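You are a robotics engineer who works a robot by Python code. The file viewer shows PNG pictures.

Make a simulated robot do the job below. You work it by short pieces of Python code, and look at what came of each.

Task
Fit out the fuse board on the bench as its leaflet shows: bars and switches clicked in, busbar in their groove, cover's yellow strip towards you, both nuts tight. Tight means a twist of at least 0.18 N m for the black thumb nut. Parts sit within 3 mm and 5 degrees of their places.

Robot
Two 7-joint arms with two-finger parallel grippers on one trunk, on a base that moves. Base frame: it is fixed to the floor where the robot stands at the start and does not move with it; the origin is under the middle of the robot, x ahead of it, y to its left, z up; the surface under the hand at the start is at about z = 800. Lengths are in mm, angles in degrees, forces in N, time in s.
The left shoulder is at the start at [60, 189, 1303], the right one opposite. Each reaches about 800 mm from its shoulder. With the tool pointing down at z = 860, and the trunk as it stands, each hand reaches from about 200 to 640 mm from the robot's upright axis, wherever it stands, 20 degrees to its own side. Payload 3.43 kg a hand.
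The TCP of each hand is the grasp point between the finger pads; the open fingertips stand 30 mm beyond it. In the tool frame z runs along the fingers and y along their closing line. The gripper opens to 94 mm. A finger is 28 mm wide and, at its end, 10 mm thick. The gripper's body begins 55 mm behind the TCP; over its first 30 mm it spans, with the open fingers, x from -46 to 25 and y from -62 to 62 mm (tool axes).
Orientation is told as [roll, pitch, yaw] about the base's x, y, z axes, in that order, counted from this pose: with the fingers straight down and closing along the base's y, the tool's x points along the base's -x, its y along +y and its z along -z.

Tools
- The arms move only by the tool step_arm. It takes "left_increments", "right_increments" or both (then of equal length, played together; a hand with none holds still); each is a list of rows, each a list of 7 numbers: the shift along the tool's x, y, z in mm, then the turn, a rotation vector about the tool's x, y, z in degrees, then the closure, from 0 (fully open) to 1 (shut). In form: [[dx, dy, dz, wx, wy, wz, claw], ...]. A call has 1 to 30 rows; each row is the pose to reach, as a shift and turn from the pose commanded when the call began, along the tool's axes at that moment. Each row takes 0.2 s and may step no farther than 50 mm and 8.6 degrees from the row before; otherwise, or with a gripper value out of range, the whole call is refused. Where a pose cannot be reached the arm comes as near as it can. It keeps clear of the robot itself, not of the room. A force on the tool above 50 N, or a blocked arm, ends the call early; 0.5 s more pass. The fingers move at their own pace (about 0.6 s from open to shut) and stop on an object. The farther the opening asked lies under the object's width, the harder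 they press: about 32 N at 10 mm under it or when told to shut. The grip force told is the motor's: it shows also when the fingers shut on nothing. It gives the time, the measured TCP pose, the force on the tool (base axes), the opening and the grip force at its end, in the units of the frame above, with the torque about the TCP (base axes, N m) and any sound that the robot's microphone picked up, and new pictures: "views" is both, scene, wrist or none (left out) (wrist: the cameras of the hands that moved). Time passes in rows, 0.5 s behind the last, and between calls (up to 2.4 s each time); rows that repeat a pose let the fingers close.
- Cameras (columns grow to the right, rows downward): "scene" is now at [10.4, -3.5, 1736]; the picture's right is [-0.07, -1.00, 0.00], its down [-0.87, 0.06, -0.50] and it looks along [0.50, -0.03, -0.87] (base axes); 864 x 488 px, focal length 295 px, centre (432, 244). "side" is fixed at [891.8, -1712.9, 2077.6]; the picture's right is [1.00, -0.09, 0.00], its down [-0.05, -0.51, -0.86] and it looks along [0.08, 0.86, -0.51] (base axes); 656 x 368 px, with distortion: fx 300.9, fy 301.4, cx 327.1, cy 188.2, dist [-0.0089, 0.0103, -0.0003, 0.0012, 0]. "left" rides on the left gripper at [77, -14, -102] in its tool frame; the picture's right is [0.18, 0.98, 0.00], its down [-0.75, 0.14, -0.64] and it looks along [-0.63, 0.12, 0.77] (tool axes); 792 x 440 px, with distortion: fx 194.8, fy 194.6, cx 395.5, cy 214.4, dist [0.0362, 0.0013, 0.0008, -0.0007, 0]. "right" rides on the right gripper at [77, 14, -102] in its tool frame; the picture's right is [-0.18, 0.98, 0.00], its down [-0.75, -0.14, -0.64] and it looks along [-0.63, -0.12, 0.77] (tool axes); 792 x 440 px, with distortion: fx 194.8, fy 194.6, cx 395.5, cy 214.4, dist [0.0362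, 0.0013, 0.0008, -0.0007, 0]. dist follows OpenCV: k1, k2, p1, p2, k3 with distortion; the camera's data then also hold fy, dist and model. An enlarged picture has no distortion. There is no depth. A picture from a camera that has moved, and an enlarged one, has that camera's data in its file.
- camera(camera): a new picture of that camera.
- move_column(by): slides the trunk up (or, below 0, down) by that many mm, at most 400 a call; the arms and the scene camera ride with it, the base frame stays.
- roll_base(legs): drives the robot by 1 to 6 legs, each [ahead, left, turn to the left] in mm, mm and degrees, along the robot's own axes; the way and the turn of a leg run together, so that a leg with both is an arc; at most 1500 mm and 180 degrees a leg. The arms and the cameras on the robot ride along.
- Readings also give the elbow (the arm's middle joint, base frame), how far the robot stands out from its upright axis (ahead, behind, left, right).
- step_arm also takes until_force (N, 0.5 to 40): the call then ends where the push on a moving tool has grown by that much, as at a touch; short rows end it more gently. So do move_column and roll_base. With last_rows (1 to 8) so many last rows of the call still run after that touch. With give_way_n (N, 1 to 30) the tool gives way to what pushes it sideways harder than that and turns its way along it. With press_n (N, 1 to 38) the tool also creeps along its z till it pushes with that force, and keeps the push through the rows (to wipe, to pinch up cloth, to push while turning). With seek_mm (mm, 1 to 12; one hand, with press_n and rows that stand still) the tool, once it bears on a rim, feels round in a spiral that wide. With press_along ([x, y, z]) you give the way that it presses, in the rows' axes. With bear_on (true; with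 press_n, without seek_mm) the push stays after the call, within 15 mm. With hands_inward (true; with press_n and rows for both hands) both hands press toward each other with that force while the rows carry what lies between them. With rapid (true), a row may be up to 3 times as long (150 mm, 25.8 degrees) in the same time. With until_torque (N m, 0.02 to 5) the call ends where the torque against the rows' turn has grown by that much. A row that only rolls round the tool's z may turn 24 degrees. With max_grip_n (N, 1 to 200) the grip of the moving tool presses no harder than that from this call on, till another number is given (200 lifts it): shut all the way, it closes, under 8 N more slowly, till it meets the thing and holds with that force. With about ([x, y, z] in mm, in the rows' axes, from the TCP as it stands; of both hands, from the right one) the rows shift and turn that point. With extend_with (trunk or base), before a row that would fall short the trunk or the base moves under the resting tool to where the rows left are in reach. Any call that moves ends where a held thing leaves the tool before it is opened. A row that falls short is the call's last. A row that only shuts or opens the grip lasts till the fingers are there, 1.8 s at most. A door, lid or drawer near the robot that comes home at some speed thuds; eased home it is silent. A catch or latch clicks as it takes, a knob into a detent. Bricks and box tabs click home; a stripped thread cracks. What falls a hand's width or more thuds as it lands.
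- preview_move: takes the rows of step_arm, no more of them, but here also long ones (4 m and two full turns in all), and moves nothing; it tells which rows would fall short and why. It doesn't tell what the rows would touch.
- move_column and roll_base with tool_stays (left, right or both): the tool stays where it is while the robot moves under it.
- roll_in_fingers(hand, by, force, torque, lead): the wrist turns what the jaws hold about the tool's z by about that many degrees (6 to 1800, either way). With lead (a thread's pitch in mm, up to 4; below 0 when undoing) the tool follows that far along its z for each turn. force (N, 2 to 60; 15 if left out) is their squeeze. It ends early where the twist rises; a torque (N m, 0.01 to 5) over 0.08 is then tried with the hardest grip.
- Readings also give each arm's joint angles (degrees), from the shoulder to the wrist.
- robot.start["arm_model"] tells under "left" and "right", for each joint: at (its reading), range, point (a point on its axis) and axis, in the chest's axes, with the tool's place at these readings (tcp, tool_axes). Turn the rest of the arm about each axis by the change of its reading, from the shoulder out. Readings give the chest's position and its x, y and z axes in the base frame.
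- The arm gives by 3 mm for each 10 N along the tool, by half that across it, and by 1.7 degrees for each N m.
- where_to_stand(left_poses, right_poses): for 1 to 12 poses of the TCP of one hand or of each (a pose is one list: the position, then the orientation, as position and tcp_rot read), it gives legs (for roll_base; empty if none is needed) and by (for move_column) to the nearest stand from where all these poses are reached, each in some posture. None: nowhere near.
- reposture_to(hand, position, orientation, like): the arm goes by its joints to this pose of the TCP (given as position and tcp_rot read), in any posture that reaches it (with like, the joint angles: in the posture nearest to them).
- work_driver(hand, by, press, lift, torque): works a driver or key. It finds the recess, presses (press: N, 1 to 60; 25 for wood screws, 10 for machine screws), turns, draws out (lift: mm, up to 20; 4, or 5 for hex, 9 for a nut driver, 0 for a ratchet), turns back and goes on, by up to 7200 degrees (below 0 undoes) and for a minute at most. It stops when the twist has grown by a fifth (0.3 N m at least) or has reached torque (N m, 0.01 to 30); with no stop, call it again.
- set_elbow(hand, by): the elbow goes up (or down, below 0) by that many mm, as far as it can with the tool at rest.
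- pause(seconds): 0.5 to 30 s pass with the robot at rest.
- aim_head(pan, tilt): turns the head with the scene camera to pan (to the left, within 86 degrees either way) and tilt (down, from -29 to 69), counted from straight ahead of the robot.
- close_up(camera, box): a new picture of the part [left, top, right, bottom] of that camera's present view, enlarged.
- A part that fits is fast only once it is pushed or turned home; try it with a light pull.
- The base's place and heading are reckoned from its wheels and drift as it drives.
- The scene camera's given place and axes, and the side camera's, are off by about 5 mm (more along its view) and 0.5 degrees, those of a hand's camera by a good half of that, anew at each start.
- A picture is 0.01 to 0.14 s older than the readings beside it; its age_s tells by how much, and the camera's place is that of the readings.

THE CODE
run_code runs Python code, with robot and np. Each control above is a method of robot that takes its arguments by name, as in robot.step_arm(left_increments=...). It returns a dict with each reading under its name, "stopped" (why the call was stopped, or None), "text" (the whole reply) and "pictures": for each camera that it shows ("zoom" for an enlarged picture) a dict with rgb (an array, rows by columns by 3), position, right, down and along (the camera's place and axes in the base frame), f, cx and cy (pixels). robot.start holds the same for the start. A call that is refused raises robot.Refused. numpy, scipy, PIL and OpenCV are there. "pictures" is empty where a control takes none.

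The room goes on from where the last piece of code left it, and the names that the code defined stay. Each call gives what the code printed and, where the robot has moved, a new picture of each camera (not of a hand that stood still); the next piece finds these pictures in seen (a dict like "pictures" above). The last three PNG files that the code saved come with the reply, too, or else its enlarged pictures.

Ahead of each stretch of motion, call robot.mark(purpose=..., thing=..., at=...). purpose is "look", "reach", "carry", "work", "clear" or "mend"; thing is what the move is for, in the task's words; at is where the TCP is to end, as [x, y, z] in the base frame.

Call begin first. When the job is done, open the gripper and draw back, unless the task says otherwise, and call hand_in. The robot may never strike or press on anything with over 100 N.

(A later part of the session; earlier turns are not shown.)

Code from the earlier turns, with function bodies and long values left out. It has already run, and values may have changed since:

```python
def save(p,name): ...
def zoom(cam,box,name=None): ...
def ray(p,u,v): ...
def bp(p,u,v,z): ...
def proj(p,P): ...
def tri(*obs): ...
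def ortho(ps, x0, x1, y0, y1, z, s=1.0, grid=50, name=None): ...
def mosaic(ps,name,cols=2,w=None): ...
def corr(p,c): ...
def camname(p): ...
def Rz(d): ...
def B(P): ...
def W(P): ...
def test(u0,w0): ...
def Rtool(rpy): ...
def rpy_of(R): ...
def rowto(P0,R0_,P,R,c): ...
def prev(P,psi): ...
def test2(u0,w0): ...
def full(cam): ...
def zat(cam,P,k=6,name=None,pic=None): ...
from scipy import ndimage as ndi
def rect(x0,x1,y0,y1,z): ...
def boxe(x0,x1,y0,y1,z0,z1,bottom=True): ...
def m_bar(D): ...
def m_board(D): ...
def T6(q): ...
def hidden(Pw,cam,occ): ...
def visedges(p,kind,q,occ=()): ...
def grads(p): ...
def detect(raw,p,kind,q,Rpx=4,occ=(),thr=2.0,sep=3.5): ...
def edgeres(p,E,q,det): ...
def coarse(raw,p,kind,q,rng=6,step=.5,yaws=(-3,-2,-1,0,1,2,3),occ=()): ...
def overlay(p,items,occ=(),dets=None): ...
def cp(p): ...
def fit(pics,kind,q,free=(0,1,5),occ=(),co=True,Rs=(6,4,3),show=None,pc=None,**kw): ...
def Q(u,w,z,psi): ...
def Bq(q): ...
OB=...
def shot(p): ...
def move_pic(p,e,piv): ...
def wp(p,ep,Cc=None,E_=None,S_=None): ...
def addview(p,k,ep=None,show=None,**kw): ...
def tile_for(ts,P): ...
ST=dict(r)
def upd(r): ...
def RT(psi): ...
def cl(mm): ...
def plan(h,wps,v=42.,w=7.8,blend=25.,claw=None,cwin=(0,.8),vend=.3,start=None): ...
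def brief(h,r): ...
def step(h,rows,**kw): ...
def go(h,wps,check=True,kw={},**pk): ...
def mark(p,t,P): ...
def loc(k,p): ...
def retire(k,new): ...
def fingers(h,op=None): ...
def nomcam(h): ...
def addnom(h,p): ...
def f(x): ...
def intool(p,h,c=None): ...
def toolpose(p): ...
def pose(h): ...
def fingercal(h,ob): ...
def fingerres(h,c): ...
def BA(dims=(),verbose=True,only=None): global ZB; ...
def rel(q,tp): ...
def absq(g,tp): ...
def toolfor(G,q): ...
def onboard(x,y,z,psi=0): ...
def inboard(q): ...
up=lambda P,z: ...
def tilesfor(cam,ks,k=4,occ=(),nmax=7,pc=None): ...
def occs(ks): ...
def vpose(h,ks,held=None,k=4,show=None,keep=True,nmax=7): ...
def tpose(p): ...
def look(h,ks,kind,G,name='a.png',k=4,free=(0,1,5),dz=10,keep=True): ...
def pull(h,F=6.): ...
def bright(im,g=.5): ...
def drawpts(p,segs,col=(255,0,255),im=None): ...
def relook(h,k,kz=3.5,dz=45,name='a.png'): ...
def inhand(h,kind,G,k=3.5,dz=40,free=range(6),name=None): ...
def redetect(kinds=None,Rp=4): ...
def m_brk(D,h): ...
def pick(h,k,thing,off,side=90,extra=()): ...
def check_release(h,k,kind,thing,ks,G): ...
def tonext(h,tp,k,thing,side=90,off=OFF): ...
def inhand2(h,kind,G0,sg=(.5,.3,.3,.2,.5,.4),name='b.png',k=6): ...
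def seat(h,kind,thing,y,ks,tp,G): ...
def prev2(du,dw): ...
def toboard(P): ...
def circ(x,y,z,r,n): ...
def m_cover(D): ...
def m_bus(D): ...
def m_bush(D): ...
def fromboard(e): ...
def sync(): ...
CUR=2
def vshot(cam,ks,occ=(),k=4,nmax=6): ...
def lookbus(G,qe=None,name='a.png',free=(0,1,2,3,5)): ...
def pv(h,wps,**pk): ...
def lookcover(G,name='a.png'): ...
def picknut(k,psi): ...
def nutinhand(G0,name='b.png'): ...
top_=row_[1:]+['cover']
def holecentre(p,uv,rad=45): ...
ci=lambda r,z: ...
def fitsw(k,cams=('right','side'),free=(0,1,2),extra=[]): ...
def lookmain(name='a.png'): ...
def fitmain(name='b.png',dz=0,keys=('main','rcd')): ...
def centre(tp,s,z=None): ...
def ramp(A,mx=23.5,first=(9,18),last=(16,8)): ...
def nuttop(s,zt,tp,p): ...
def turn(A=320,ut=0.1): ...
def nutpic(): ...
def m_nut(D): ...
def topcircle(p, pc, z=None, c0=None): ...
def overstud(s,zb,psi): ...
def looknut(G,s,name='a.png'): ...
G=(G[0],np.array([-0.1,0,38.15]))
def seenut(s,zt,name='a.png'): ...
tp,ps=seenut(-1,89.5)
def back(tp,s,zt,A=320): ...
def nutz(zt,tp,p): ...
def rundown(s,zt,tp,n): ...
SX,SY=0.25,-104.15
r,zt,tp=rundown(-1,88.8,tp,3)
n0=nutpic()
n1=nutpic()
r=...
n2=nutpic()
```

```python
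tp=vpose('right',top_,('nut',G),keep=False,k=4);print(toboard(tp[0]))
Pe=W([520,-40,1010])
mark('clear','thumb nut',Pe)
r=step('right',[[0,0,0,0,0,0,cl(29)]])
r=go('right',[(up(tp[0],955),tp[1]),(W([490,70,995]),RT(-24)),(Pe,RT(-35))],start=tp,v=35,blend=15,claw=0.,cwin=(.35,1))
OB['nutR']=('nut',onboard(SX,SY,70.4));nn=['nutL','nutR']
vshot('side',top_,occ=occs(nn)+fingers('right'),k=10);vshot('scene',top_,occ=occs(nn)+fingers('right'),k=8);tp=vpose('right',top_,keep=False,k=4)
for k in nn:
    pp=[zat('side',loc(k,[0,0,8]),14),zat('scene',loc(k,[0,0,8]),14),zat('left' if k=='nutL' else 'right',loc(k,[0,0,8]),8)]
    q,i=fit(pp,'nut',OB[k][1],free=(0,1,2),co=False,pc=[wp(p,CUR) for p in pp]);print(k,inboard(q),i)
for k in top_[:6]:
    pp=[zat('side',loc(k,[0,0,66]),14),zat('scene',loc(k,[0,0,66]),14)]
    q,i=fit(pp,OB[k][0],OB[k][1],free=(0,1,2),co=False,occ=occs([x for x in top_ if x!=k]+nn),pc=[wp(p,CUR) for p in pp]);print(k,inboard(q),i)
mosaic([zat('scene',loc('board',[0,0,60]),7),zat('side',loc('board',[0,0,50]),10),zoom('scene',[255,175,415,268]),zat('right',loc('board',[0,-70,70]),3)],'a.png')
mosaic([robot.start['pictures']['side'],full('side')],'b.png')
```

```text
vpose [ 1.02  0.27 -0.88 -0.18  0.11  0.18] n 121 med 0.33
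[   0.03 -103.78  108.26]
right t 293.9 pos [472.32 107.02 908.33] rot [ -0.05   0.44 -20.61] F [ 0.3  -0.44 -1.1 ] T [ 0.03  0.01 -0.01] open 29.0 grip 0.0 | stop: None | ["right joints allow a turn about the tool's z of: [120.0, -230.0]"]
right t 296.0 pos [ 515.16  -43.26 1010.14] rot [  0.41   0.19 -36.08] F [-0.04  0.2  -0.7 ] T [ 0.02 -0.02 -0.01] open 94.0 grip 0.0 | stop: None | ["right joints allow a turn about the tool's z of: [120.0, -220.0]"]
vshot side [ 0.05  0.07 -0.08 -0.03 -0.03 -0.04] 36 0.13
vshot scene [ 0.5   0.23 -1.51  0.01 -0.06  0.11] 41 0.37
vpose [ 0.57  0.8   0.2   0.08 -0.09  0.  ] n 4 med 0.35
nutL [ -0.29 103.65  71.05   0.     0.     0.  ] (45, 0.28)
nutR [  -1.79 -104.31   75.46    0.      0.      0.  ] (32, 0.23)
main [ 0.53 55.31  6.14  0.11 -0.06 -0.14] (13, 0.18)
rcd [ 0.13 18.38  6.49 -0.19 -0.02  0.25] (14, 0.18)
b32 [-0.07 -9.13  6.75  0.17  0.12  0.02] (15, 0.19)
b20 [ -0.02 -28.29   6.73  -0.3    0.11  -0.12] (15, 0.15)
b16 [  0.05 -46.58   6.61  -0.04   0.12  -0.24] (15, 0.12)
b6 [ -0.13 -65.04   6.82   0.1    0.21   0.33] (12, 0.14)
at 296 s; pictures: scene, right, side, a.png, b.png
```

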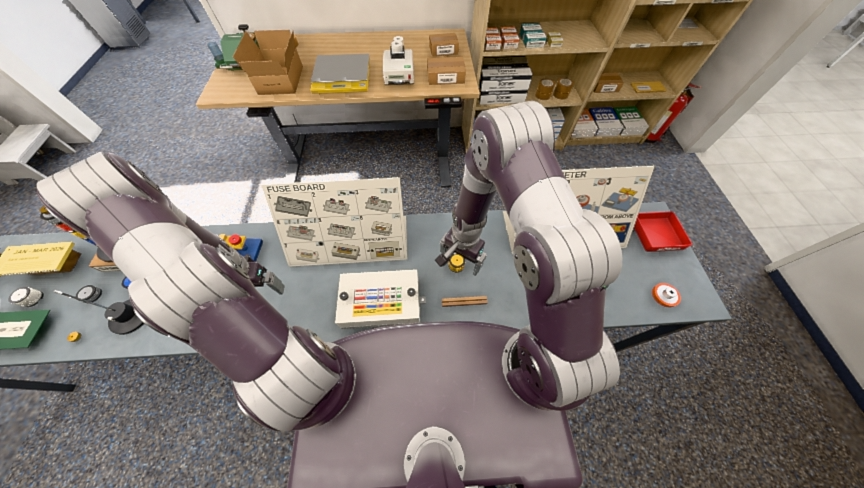

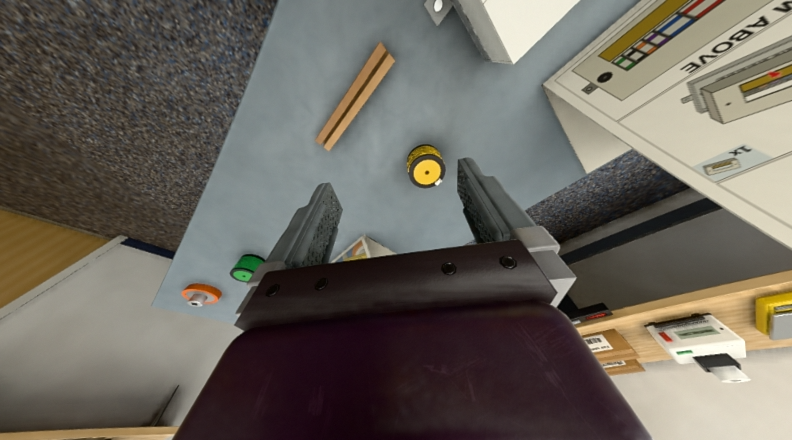

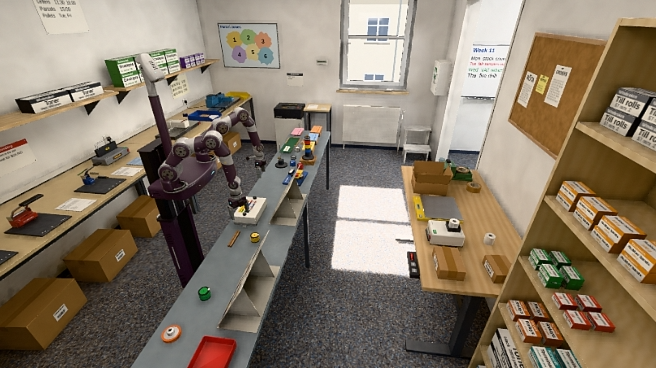

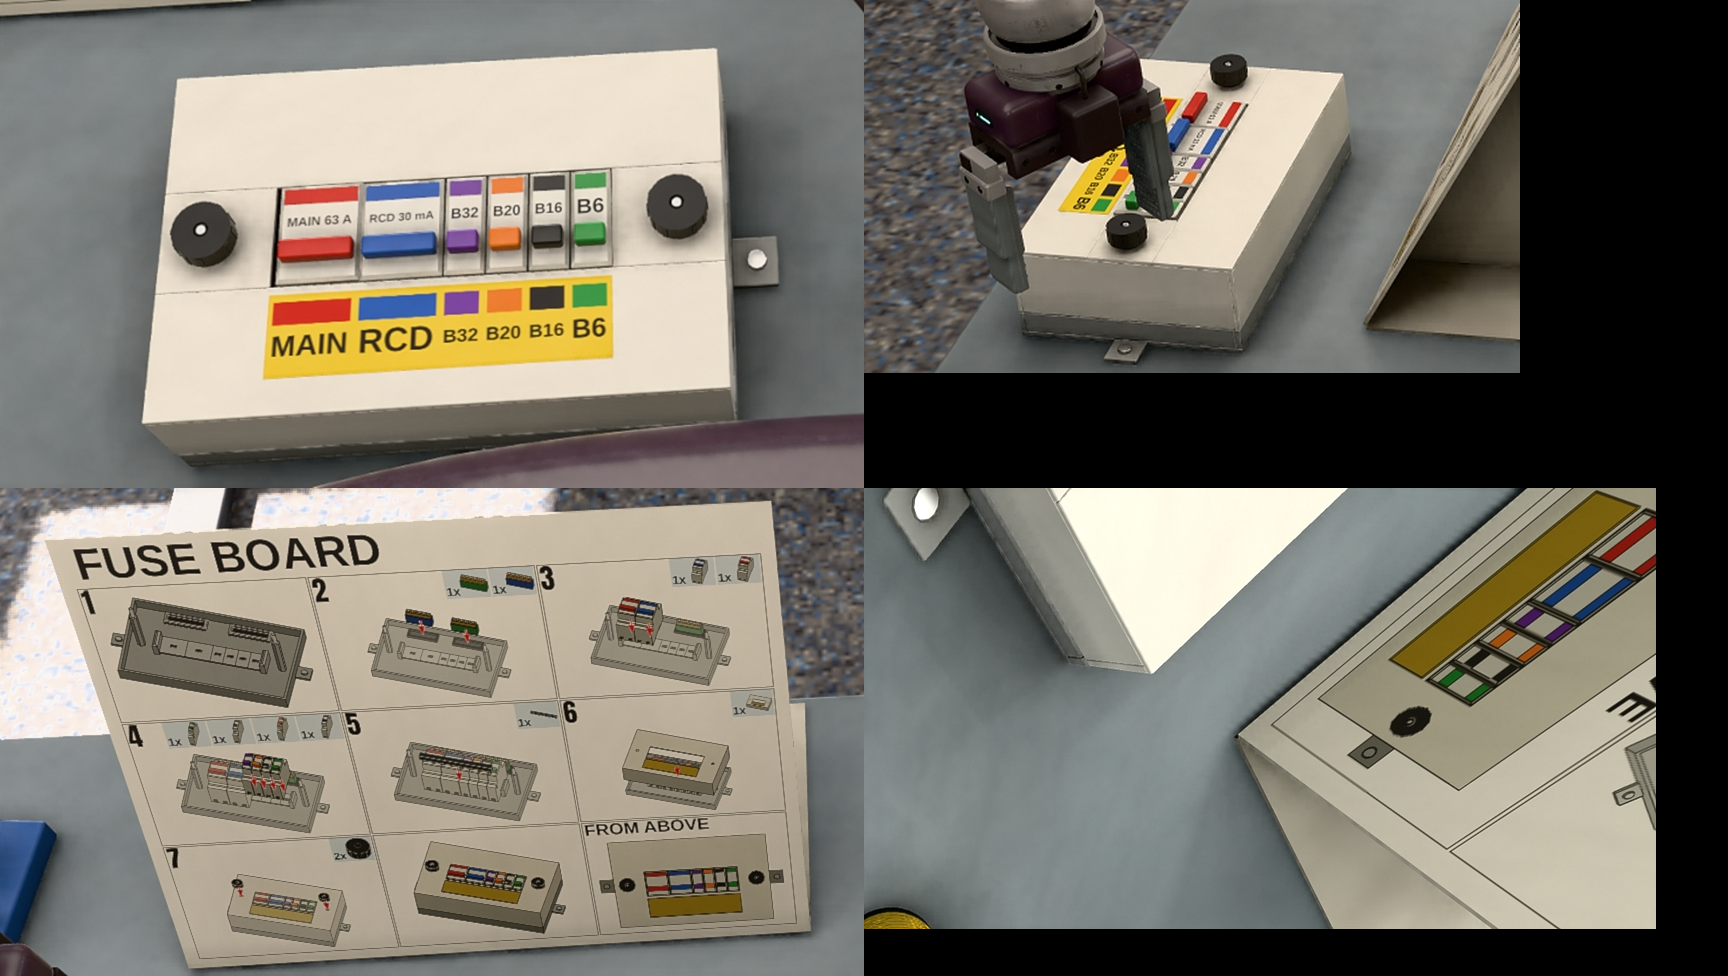

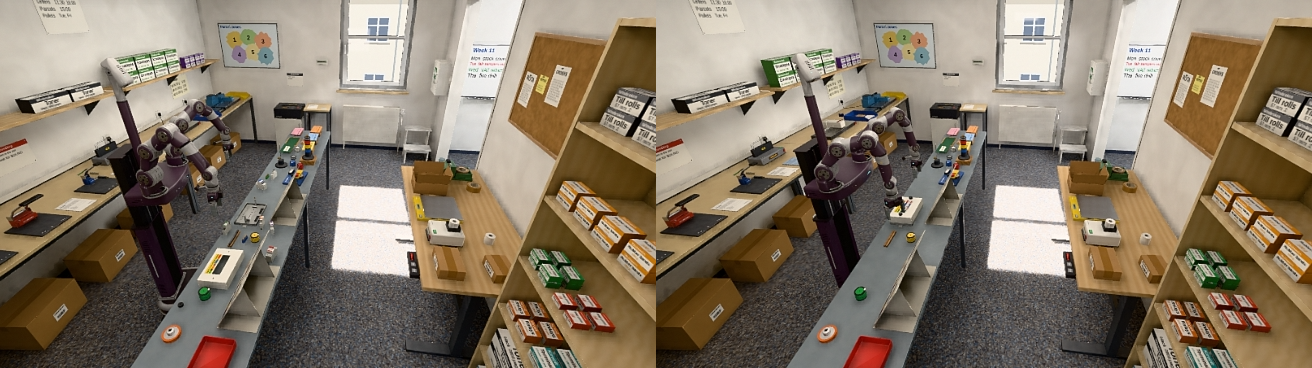

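```python
ims=[]
for k,s in (('nutL',1),('nutR',-1)):
    obs=[]
    for c in ('side','scene'):
        p=zat(c,loc(k,[0,0,10]),14);pc=wp(p,CUR);g=ndi.gaussian_filter(p['rgb'].astype(float).mean(2),.8)
        u,v=np.ravel(proj(pc,loc(k,[0,0,16])))[:2];rr=7 if c=='side' else 16
        yy,xx=np.mgrid[:g.shape[0],:g.shape[1]];m=(xx-u)**2+(yy-v)**2<rr*rr;w=np.clip(g-(g[m].max()+g[m].min())/2,0,None)*m
        obs.append((pc,(w*xx).sum()/w.sum(),(w*yy).sum()/w.sum()))
        ring=[(loc(k,[13*np.cos(t),13*np.sin(t),16]),loc(k,[13*np.cos(t+.1),13*np.sin(t+.1),16])) for t in np.arange(0,6.28,.4)]
        ims.append(drawpts(pc,ring,(0,255,0),bright(p['rgb'])))
    X,res=tri(*obs);print(k,toboard(X),res)
from PIL import Image
cr=[]
for im in ims:
    a=np.array(im);h,w=a.shape[:2];cr.append(np.array(Image.fromarray(a[h//2-80:h//2+80,w//2-120:w//2+120]).resize((720,480),Image.LANCZOS)))
mosaic(cr,'a.png')
```

```text
nutL [  0.03 104.08  85.71] [0.0, 0.0]
nutR [   0.37 -103.96   85.97] [0.1, 0.1]
at 296 s; pictures: a.png
```

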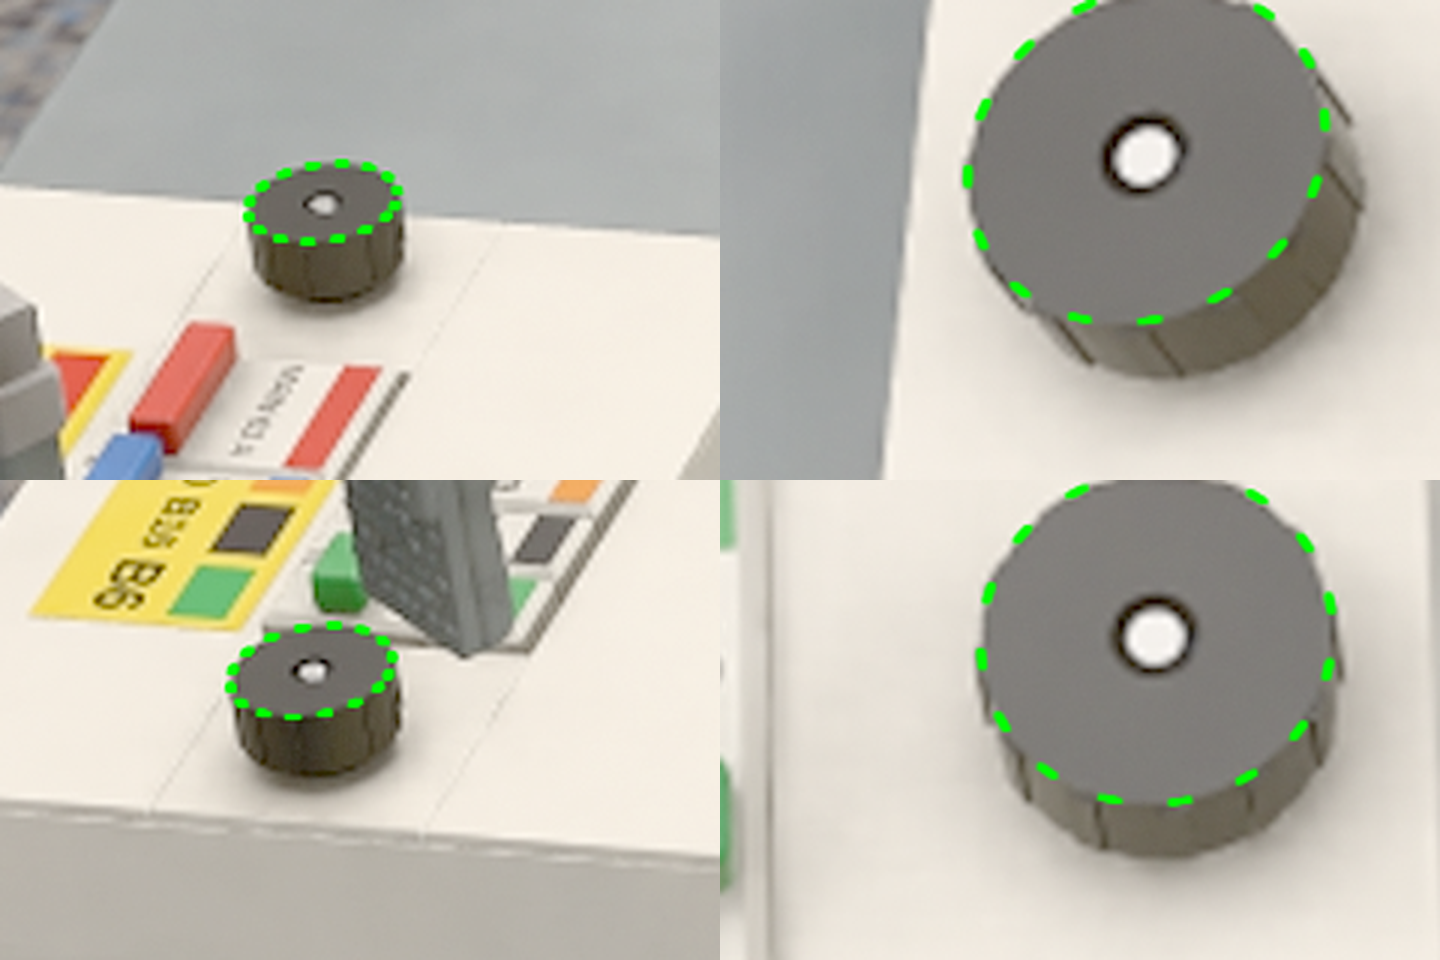

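Request:
hand_in()

```text
Handed in.
```

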